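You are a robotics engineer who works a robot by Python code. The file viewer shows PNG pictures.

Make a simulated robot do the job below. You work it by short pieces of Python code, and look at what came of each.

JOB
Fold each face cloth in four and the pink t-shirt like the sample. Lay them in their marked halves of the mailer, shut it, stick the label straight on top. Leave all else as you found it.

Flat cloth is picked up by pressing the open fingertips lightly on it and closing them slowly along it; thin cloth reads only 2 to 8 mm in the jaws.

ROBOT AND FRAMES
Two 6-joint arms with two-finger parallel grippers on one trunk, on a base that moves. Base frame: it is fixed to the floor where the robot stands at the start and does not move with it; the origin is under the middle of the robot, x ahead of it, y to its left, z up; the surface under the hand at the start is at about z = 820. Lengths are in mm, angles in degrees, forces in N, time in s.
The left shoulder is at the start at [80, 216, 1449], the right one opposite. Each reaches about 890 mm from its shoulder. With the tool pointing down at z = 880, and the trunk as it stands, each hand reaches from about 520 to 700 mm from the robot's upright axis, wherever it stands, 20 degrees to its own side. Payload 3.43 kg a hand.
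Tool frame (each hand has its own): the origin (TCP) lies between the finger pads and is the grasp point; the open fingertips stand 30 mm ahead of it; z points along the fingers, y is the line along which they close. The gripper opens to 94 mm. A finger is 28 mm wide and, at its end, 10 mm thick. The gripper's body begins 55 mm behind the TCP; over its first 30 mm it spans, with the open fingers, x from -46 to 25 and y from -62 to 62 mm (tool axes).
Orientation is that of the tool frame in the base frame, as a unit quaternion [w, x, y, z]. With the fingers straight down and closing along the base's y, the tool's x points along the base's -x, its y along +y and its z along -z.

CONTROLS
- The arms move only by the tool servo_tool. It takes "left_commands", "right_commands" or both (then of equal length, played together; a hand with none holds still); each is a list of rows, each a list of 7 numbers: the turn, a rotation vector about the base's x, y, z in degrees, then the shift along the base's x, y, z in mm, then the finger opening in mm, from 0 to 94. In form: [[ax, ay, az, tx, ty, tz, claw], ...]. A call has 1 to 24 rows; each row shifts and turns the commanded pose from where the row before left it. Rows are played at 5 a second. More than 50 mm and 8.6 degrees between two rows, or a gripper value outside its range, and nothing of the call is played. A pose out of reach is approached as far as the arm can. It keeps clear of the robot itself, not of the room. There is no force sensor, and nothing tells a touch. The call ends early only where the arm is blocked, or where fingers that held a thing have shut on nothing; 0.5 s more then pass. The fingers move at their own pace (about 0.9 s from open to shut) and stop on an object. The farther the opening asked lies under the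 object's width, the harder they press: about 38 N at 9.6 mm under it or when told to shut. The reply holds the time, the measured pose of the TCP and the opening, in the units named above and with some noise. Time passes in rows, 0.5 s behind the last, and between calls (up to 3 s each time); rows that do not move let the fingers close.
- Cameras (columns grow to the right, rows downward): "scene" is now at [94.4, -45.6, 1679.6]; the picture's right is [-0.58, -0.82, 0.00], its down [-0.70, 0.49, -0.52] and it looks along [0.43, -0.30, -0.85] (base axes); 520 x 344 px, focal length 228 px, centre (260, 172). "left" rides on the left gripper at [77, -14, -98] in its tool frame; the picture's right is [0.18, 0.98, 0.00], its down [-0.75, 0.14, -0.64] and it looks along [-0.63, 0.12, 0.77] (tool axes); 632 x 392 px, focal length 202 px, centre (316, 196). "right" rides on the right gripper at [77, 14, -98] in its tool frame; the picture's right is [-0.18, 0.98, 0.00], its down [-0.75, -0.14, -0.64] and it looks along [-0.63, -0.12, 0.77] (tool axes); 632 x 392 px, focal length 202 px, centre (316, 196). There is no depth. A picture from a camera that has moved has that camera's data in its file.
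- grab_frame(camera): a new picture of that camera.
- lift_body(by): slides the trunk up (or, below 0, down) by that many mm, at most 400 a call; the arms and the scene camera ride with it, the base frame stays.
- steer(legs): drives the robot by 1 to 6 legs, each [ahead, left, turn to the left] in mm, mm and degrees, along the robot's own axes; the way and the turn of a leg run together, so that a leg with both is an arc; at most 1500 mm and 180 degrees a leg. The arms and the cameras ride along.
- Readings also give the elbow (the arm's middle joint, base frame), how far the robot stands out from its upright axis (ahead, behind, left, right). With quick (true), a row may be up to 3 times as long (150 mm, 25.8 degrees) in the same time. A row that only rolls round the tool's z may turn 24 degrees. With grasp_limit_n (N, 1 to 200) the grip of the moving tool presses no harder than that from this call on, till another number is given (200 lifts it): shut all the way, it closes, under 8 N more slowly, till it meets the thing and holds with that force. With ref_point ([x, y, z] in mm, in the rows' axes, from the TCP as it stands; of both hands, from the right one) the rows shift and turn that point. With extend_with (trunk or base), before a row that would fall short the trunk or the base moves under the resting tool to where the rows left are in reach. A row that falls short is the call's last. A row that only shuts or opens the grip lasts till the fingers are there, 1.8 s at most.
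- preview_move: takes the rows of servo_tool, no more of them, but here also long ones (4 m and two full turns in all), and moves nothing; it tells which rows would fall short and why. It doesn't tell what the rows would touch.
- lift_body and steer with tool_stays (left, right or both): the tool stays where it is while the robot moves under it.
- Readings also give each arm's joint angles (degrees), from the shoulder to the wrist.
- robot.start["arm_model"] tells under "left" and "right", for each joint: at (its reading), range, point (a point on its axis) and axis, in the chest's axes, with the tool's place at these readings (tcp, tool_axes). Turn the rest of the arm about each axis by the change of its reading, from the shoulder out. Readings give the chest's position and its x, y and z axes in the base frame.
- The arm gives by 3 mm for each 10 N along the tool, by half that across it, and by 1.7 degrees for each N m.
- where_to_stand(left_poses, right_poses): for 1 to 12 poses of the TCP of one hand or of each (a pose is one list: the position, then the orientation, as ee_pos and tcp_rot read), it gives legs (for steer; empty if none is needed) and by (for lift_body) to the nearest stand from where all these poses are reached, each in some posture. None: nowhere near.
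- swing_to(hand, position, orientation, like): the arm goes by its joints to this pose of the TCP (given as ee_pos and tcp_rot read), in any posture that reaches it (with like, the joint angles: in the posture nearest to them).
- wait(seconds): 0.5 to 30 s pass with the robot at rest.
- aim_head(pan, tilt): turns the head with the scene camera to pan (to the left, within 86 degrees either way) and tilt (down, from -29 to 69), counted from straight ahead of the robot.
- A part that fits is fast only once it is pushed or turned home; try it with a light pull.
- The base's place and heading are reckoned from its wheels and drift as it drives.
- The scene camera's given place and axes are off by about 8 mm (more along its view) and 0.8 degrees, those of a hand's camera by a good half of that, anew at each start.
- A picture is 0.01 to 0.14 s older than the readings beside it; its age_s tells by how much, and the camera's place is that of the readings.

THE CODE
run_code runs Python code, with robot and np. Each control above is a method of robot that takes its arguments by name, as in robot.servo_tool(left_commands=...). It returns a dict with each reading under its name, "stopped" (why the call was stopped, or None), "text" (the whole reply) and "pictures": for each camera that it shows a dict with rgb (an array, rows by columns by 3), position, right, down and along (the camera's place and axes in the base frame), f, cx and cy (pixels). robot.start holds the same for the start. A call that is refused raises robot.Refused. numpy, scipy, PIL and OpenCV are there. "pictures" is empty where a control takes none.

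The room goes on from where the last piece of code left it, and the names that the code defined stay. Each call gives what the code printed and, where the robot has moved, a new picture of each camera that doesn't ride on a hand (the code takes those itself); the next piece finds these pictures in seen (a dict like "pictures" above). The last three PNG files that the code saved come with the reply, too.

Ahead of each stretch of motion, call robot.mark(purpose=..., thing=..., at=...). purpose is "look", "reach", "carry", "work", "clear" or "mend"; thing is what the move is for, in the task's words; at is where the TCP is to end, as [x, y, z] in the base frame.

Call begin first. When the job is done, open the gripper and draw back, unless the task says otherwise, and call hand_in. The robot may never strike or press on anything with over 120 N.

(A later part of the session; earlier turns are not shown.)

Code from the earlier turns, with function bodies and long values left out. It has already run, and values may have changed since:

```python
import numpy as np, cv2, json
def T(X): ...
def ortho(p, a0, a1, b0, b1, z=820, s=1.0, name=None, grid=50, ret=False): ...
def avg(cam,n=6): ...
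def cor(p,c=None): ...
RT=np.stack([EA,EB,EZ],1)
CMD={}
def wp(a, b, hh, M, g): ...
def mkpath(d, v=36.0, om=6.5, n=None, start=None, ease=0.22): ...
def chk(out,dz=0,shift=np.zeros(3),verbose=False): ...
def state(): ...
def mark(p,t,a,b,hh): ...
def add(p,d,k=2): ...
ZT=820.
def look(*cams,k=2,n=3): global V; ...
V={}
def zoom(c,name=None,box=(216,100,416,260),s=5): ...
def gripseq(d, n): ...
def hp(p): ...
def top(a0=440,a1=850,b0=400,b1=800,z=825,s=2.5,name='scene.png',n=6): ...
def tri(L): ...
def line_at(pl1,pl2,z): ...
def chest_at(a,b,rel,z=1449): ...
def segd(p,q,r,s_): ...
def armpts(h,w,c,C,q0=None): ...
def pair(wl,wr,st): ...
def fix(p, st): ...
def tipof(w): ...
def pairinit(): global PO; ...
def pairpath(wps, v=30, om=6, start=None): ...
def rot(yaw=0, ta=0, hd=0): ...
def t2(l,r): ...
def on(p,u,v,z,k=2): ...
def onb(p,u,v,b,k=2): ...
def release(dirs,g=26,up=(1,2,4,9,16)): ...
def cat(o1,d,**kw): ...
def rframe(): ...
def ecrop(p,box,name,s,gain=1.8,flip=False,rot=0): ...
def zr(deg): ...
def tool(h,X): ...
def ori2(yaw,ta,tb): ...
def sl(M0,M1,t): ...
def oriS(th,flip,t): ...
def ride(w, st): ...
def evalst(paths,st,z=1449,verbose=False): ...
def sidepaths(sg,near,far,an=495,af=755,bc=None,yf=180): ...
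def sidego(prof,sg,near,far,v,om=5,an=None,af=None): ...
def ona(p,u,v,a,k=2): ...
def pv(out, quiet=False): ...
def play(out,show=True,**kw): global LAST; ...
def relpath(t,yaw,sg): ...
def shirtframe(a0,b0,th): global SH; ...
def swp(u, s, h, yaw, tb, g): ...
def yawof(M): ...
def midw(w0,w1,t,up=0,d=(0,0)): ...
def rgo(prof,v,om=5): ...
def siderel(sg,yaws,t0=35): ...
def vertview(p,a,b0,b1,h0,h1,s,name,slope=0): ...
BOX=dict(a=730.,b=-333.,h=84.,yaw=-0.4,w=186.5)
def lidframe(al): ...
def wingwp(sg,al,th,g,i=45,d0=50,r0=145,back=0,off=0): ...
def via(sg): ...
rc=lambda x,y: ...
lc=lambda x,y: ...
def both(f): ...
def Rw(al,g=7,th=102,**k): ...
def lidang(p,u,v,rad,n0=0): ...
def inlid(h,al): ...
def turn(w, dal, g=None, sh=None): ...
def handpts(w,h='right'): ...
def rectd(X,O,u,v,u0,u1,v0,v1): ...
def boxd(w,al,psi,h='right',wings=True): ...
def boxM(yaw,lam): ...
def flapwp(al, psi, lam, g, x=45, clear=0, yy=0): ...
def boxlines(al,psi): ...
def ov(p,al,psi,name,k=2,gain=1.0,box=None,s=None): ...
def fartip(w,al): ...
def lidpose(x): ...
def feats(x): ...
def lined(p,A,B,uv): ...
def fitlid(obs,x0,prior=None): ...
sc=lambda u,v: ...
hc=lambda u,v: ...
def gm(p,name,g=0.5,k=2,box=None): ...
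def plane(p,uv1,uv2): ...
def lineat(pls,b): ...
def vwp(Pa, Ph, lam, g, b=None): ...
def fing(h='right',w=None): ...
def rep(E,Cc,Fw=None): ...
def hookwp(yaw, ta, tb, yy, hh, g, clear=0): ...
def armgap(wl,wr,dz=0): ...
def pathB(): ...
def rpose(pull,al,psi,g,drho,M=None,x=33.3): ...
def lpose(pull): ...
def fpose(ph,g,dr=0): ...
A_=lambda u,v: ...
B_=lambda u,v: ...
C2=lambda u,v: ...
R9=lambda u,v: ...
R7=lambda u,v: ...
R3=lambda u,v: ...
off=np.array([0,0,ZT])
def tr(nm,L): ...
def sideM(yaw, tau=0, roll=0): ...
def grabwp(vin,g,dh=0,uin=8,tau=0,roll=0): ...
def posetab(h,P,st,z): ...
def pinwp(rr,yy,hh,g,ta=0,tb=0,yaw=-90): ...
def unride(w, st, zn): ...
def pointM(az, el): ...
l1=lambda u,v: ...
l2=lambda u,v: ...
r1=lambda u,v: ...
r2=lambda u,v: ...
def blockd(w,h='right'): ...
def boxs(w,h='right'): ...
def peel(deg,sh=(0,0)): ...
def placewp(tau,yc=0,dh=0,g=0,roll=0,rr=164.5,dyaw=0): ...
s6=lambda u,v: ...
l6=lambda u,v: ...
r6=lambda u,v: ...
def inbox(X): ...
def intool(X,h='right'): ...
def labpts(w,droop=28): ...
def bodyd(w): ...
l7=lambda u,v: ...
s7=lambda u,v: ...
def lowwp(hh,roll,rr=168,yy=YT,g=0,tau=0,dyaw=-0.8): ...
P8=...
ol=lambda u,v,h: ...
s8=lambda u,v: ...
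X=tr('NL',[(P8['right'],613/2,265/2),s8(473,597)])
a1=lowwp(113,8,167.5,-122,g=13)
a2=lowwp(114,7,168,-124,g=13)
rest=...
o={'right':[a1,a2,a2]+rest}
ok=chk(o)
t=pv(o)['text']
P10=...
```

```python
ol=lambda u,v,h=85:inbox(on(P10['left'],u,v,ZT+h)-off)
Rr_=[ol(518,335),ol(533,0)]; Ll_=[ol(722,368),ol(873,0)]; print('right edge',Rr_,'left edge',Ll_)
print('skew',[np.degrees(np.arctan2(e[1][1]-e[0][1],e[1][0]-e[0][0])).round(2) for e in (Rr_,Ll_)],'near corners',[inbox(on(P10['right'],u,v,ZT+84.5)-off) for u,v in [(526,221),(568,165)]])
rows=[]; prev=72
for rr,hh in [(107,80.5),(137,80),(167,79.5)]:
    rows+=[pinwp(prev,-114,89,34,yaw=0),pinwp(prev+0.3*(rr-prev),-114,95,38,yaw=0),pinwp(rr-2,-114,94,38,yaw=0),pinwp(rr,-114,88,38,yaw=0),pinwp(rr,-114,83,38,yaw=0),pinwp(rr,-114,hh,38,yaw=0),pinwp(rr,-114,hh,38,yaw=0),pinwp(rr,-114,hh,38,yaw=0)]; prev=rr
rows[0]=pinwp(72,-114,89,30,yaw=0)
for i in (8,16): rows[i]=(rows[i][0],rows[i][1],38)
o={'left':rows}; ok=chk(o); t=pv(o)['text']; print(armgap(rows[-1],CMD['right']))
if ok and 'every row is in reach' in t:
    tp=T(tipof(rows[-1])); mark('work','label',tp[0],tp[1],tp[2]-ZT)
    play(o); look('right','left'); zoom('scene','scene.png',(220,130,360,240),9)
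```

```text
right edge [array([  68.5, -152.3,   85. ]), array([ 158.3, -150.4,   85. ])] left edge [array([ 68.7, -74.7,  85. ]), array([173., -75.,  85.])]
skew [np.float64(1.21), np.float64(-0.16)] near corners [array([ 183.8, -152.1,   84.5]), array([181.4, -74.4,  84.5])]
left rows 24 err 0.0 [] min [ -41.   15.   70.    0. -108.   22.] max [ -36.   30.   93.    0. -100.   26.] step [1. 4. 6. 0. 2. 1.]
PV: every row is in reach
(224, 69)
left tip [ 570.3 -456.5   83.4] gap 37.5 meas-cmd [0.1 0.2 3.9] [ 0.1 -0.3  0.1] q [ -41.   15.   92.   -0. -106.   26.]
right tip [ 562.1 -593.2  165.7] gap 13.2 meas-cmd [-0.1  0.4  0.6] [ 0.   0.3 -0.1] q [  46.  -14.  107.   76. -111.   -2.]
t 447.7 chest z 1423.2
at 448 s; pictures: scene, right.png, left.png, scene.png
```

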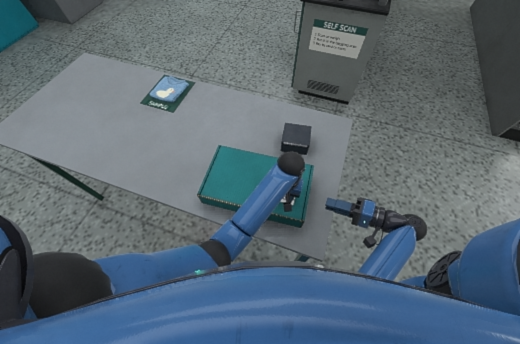

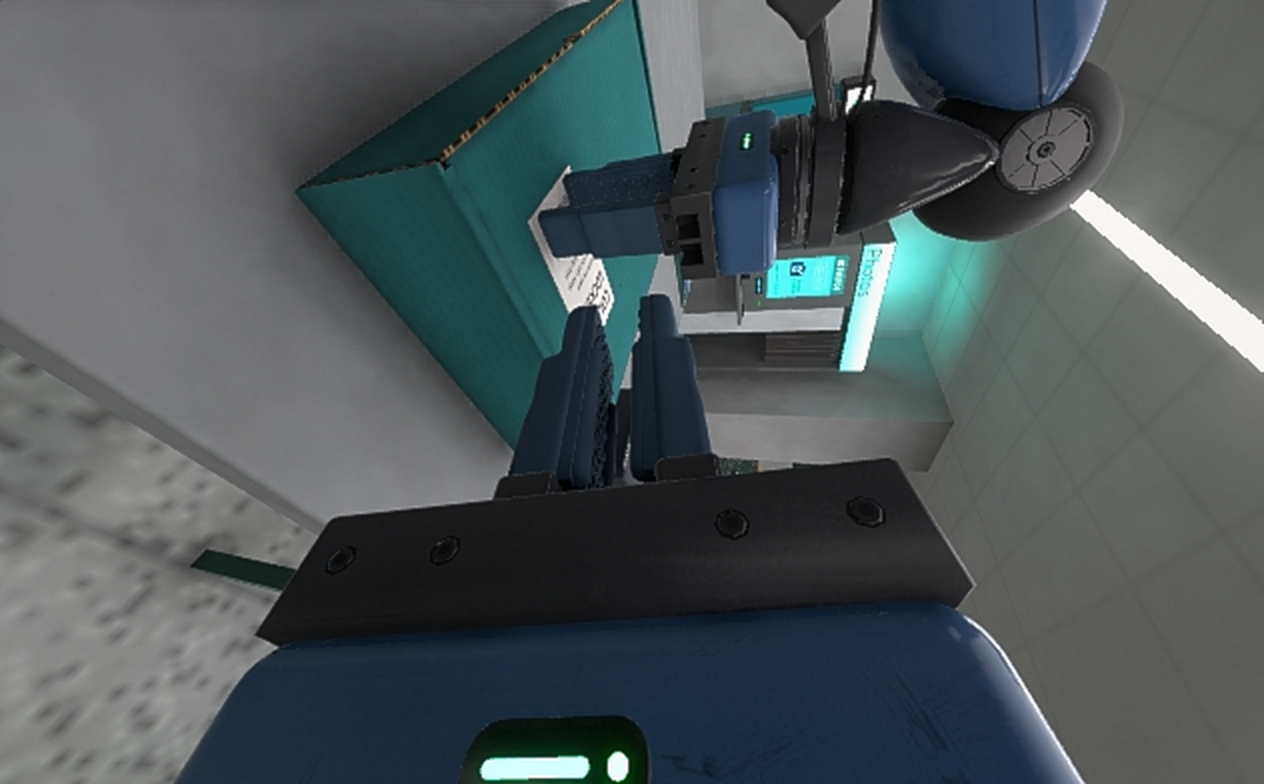

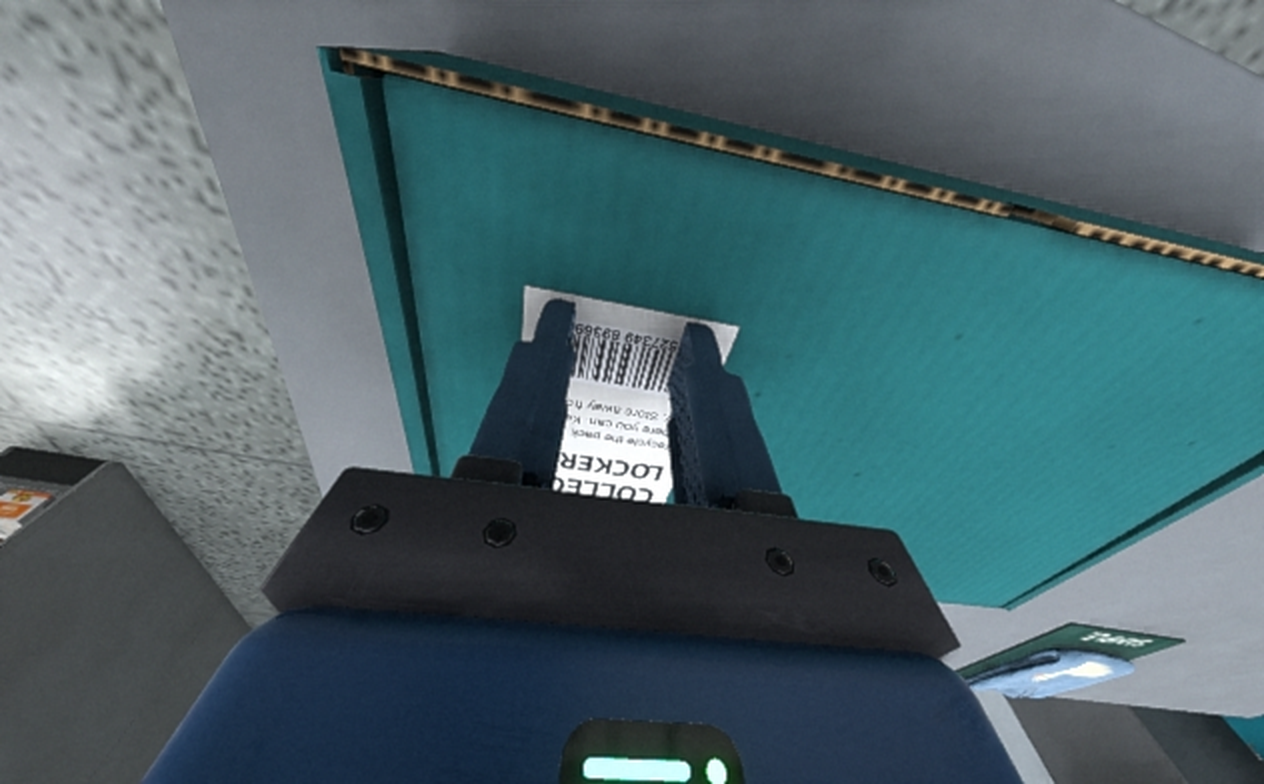

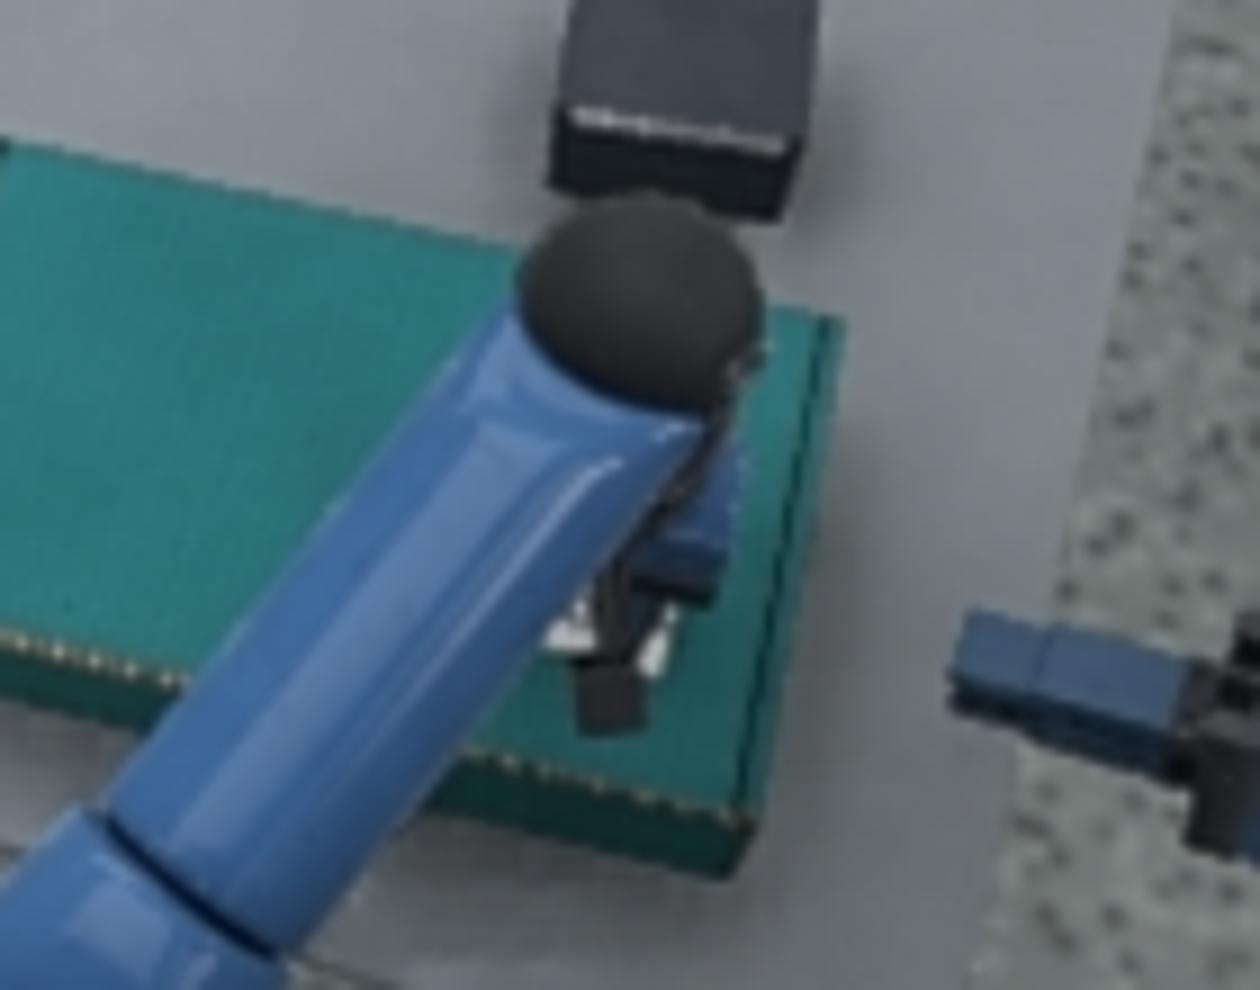

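```python
cR=CMD['right']
eL=wp(500,-170,215,ori2(8,32,0),70); eRr=(cR[0]+RT@np.array([-5,-12,45.]),sideM(BOX['yaw']-22,20,0),70)
o=mkpath({'left':[pinwp(167,-112,108,40,ta=3,yaw=0),pinwp(190,-30,175,54,ta=18,yaw=0),eL],
          'right':[midw(cR,eRr,0.12),midw(cR,eRr,0.5),eRr]},v=[14,30,36])
ok=chk(o); t=pv(o)['text']; print([boxs(w,'left') for w in o['left']],min(boxs(w) for w in o['right']))
if ok and 'every row is in reach' in t:
    mark('clear','mailer',500,-170,215)
    play(o); look('right','left','scene'); PF=dict(V)
```

```text
left rows 14 err 0.0 [] min [ -42.   -9.   92.   -6. -110.  -14.] max [  10.   15.  139.   15. -101.   26.] step [9. 4. 8. 5. 2. 6.]
right rows 14 err 0.0 [] min [  46.  -20.  107.   73. -111.   -2.] max [  50.  -14.  123.   76. -107.    8.] step [0. 1. 2. 0. 0. 1.]
PV: right hand would fall short: row 4, 5, 6, 7, 8, 9, 10, 11, 12, 13 (row 4: the arm would meet the robot's body; short by 4.0 mm and 1.0 degrees; the last pose is in reach with the trunk moved by -150.0 mm; with extend_with the robot looks for a place from which the rows are in reach)
[np.float64(0.0), np.float64(10.0), np.float64(23.4), np.float64(39.8), np.float64(58.1), np.float64(74.7), np.float64(85.9), np.float64(94.1), np.float64(101.8), np.float64(108.5), np.float64(113.8), np.float64(117.3), np.float64(118.6), np.float64(119.7)] 82.4
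at 448 s; pictures: scene
```

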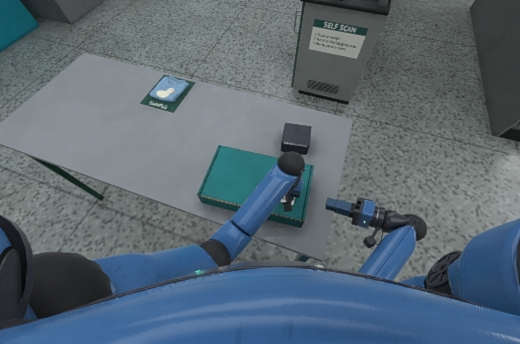

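```python
eRr=(cR[0]+RT@np.array([40,-18,45.]),sideM(BOX['yaw']-16,16,0),70)
o=mkpath({'left':[pinwp(167,-112,108,40,ta=3,yaw=0),pinwp(190,-30,175,54,ta=18,yaw=0),eL],
          'right':[midw(cR,eRr,0.12),midw(cR,eRr,0.5),eRr]},v=[14,30,36])
ok=chk(o); t=pv(o)['text']
if ok and 'every row is in reach' in t:
    mark('clear','mailer',500,-170,215)
    play(o); look('right','left','scene'); PF=dict(V)
```

```text
left rows 14 err 0.0 [] min [ -42.   -9.   92.   -6. -110.  -14.] max [  10.   15.  139.   15. -101.   26.] step [9. 4. 8. 5. 2. 6.]
right rows 14 err 0.0 [] min [  46.  -14.  107.   76. -111.   -2.] max [  47.  -10.  112.   77. -108.    8.] step [0. 0. 1. 0. 0. 1.]
PV: every row is in reach
left tip [ 499.2 -170.   215.9] gap 69.9 meas-cmd [-0.8  0.1  0.9] [-0.1 -0.1 -0.1] q [  10.   -9.  139.   16. -101.  -14.]
right tip [ 605.5 -611.5  209.2] gap 68.3 meas-cmd [0.3 0.9 0.2] [-0.  0. -0.] q [  46.  -10.  113.   77. -108.    9.]
t 451.0 chest z 1423.1
at 451 s; pictures: scene, right.png, left.png, scene.png
```

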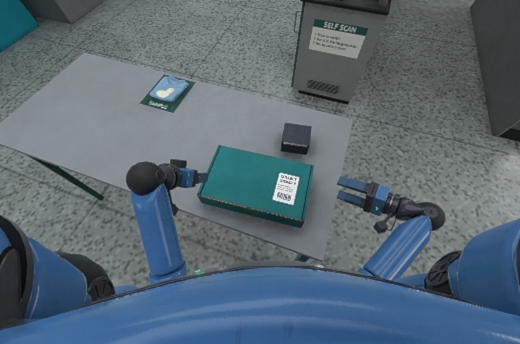

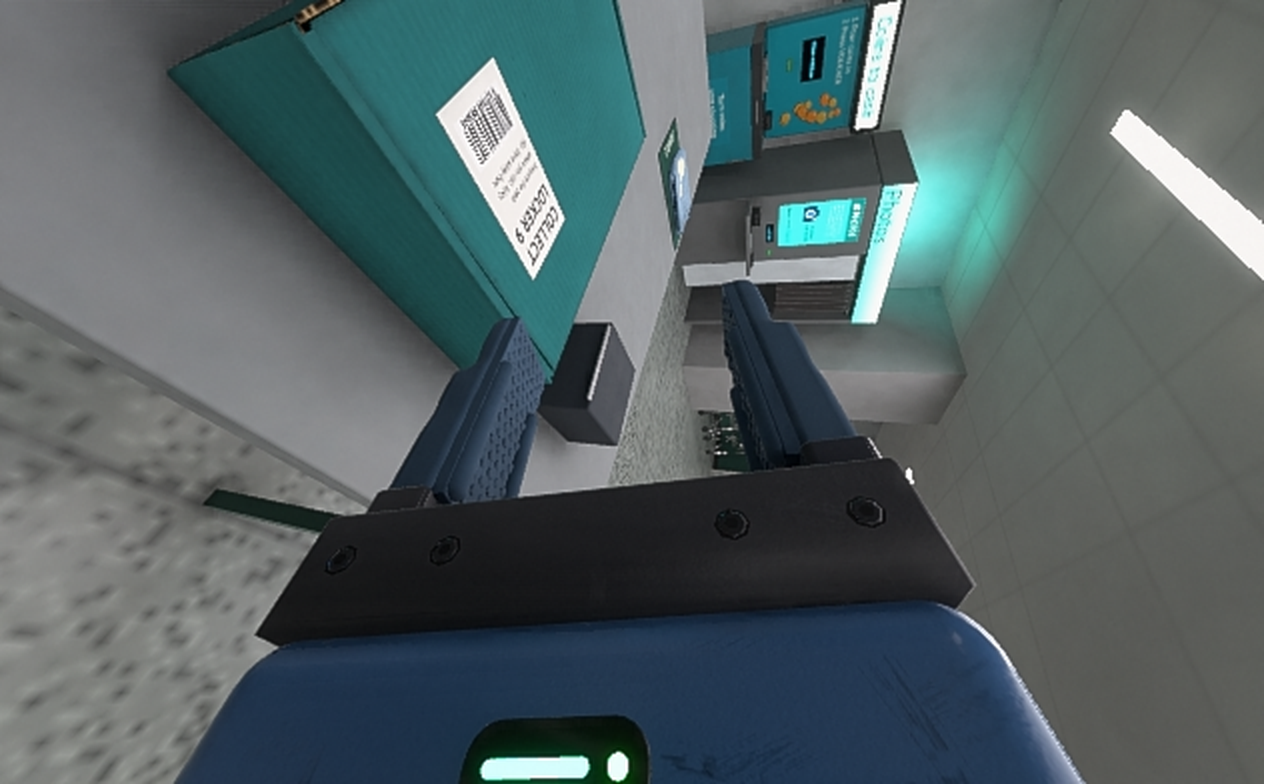

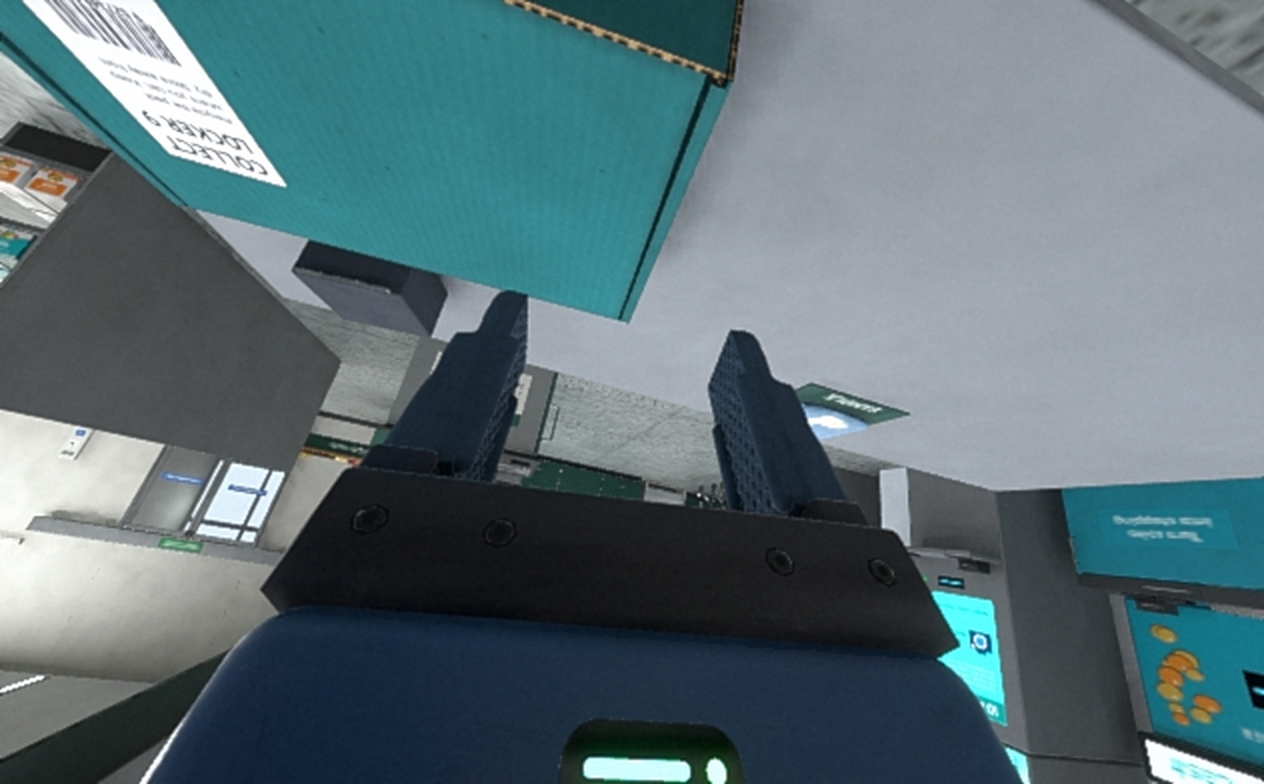

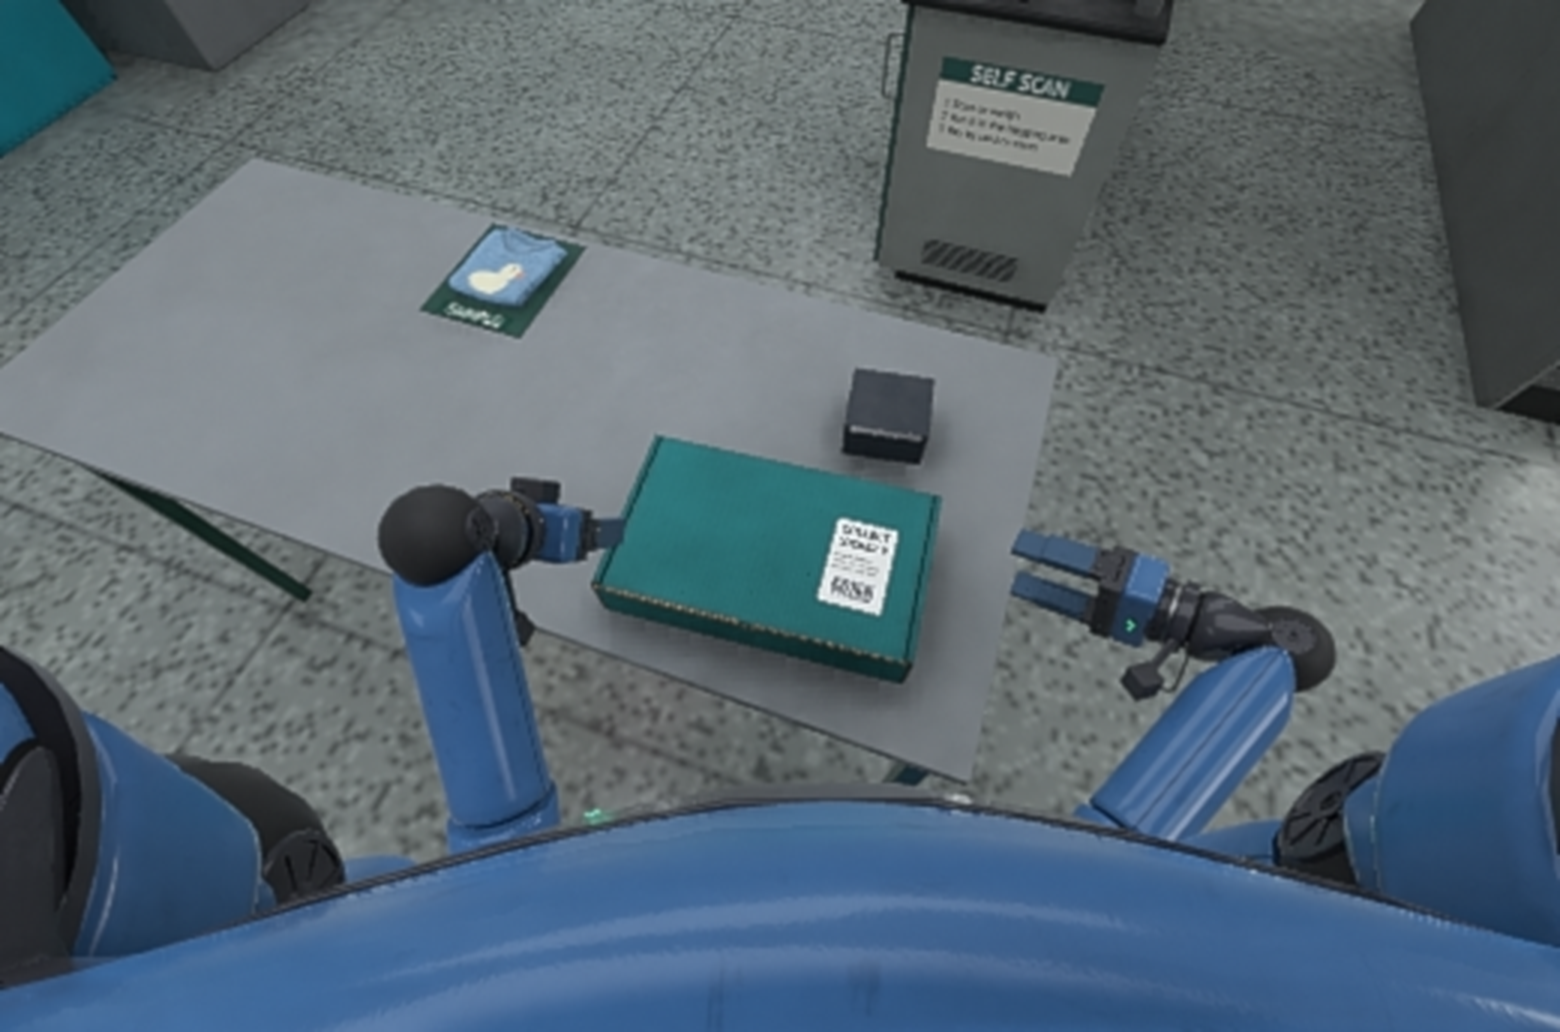

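```python
orr=lambda u,v,h=84.5:inbox(on(PF['right'],u,v,ZT+h)-off)
c=dict(NR=orr(436,113),NL=orr(493,57),FL=orr(566,217),FR=orr(533,280)); print(c)
print('skew',[np.degrees(np.arctan2(c[n][1]-c[f][1],c[n][0]-c[f][0])).round(1) for n,f in (('NR','FR'),('NL','FL'))])
print('FL',inbox(tr('FL',[(PF['right'],283,108.5),(PF['left'],143.5,93)])),'FR',inbox(tr('FR',[(PF['right'],266.5,140),(PF['left'],85,76.5)])))
print('block',on(PF['right'],616,446,ZT+73),on(PF['left'],431,337,ZT+73))
ortho(cor(avg('scene',8)),440,960,-620,-90,z=ZT+85,s=1.8,name='a.png'); gm(avg('left',6),'b.png',0.8,6,(240,0,400,70))
```

```text
{'NR': array([ 183.3, -151.6,   84.5]), 'NL': array([181.7, -75.9,  84.5]), 'FL': array([ 65.2, -70.4,  84.5]), 'FR': array([  67.6, -151.5,   84.5])}
skew [np.float64(-0.0), np.float64(-2.7)]
FL [ 665.4 -410.1   86.4] [[-0.5, -0.2], [0.1, 0.6]]
FR [ 671.1 -487.5   85.1] [[-0.1, -0.0], [0.0, 0.1]]
FL [ 68.4 -74.7  86.4] FR [  68.5 -152.3   85.1]
block [ 942.2 -475.7  893. ] [ 926.7 -359.1  893. ]
at 451 s; pictures: a.png, b.png
```

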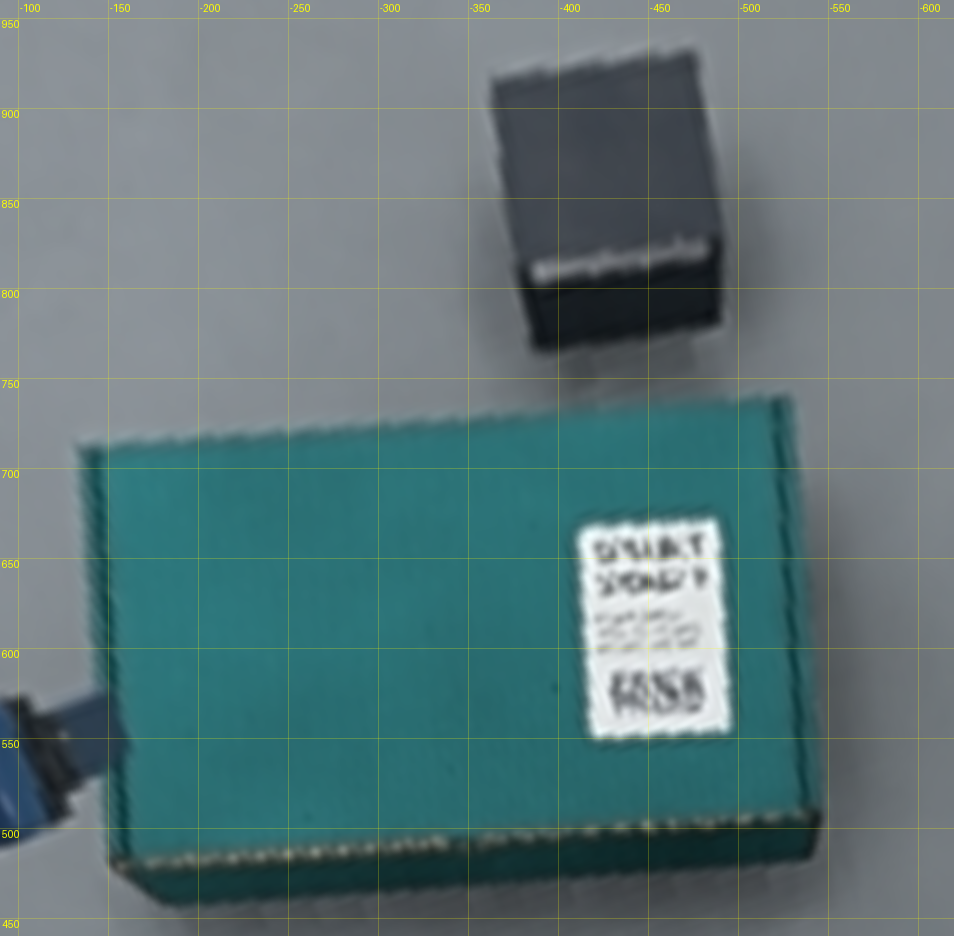

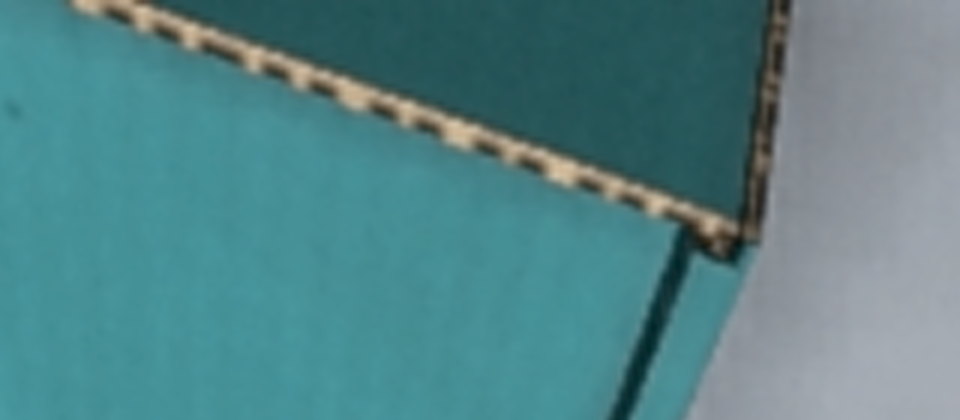

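Request:
hand_in()

```text
Handed in.
```

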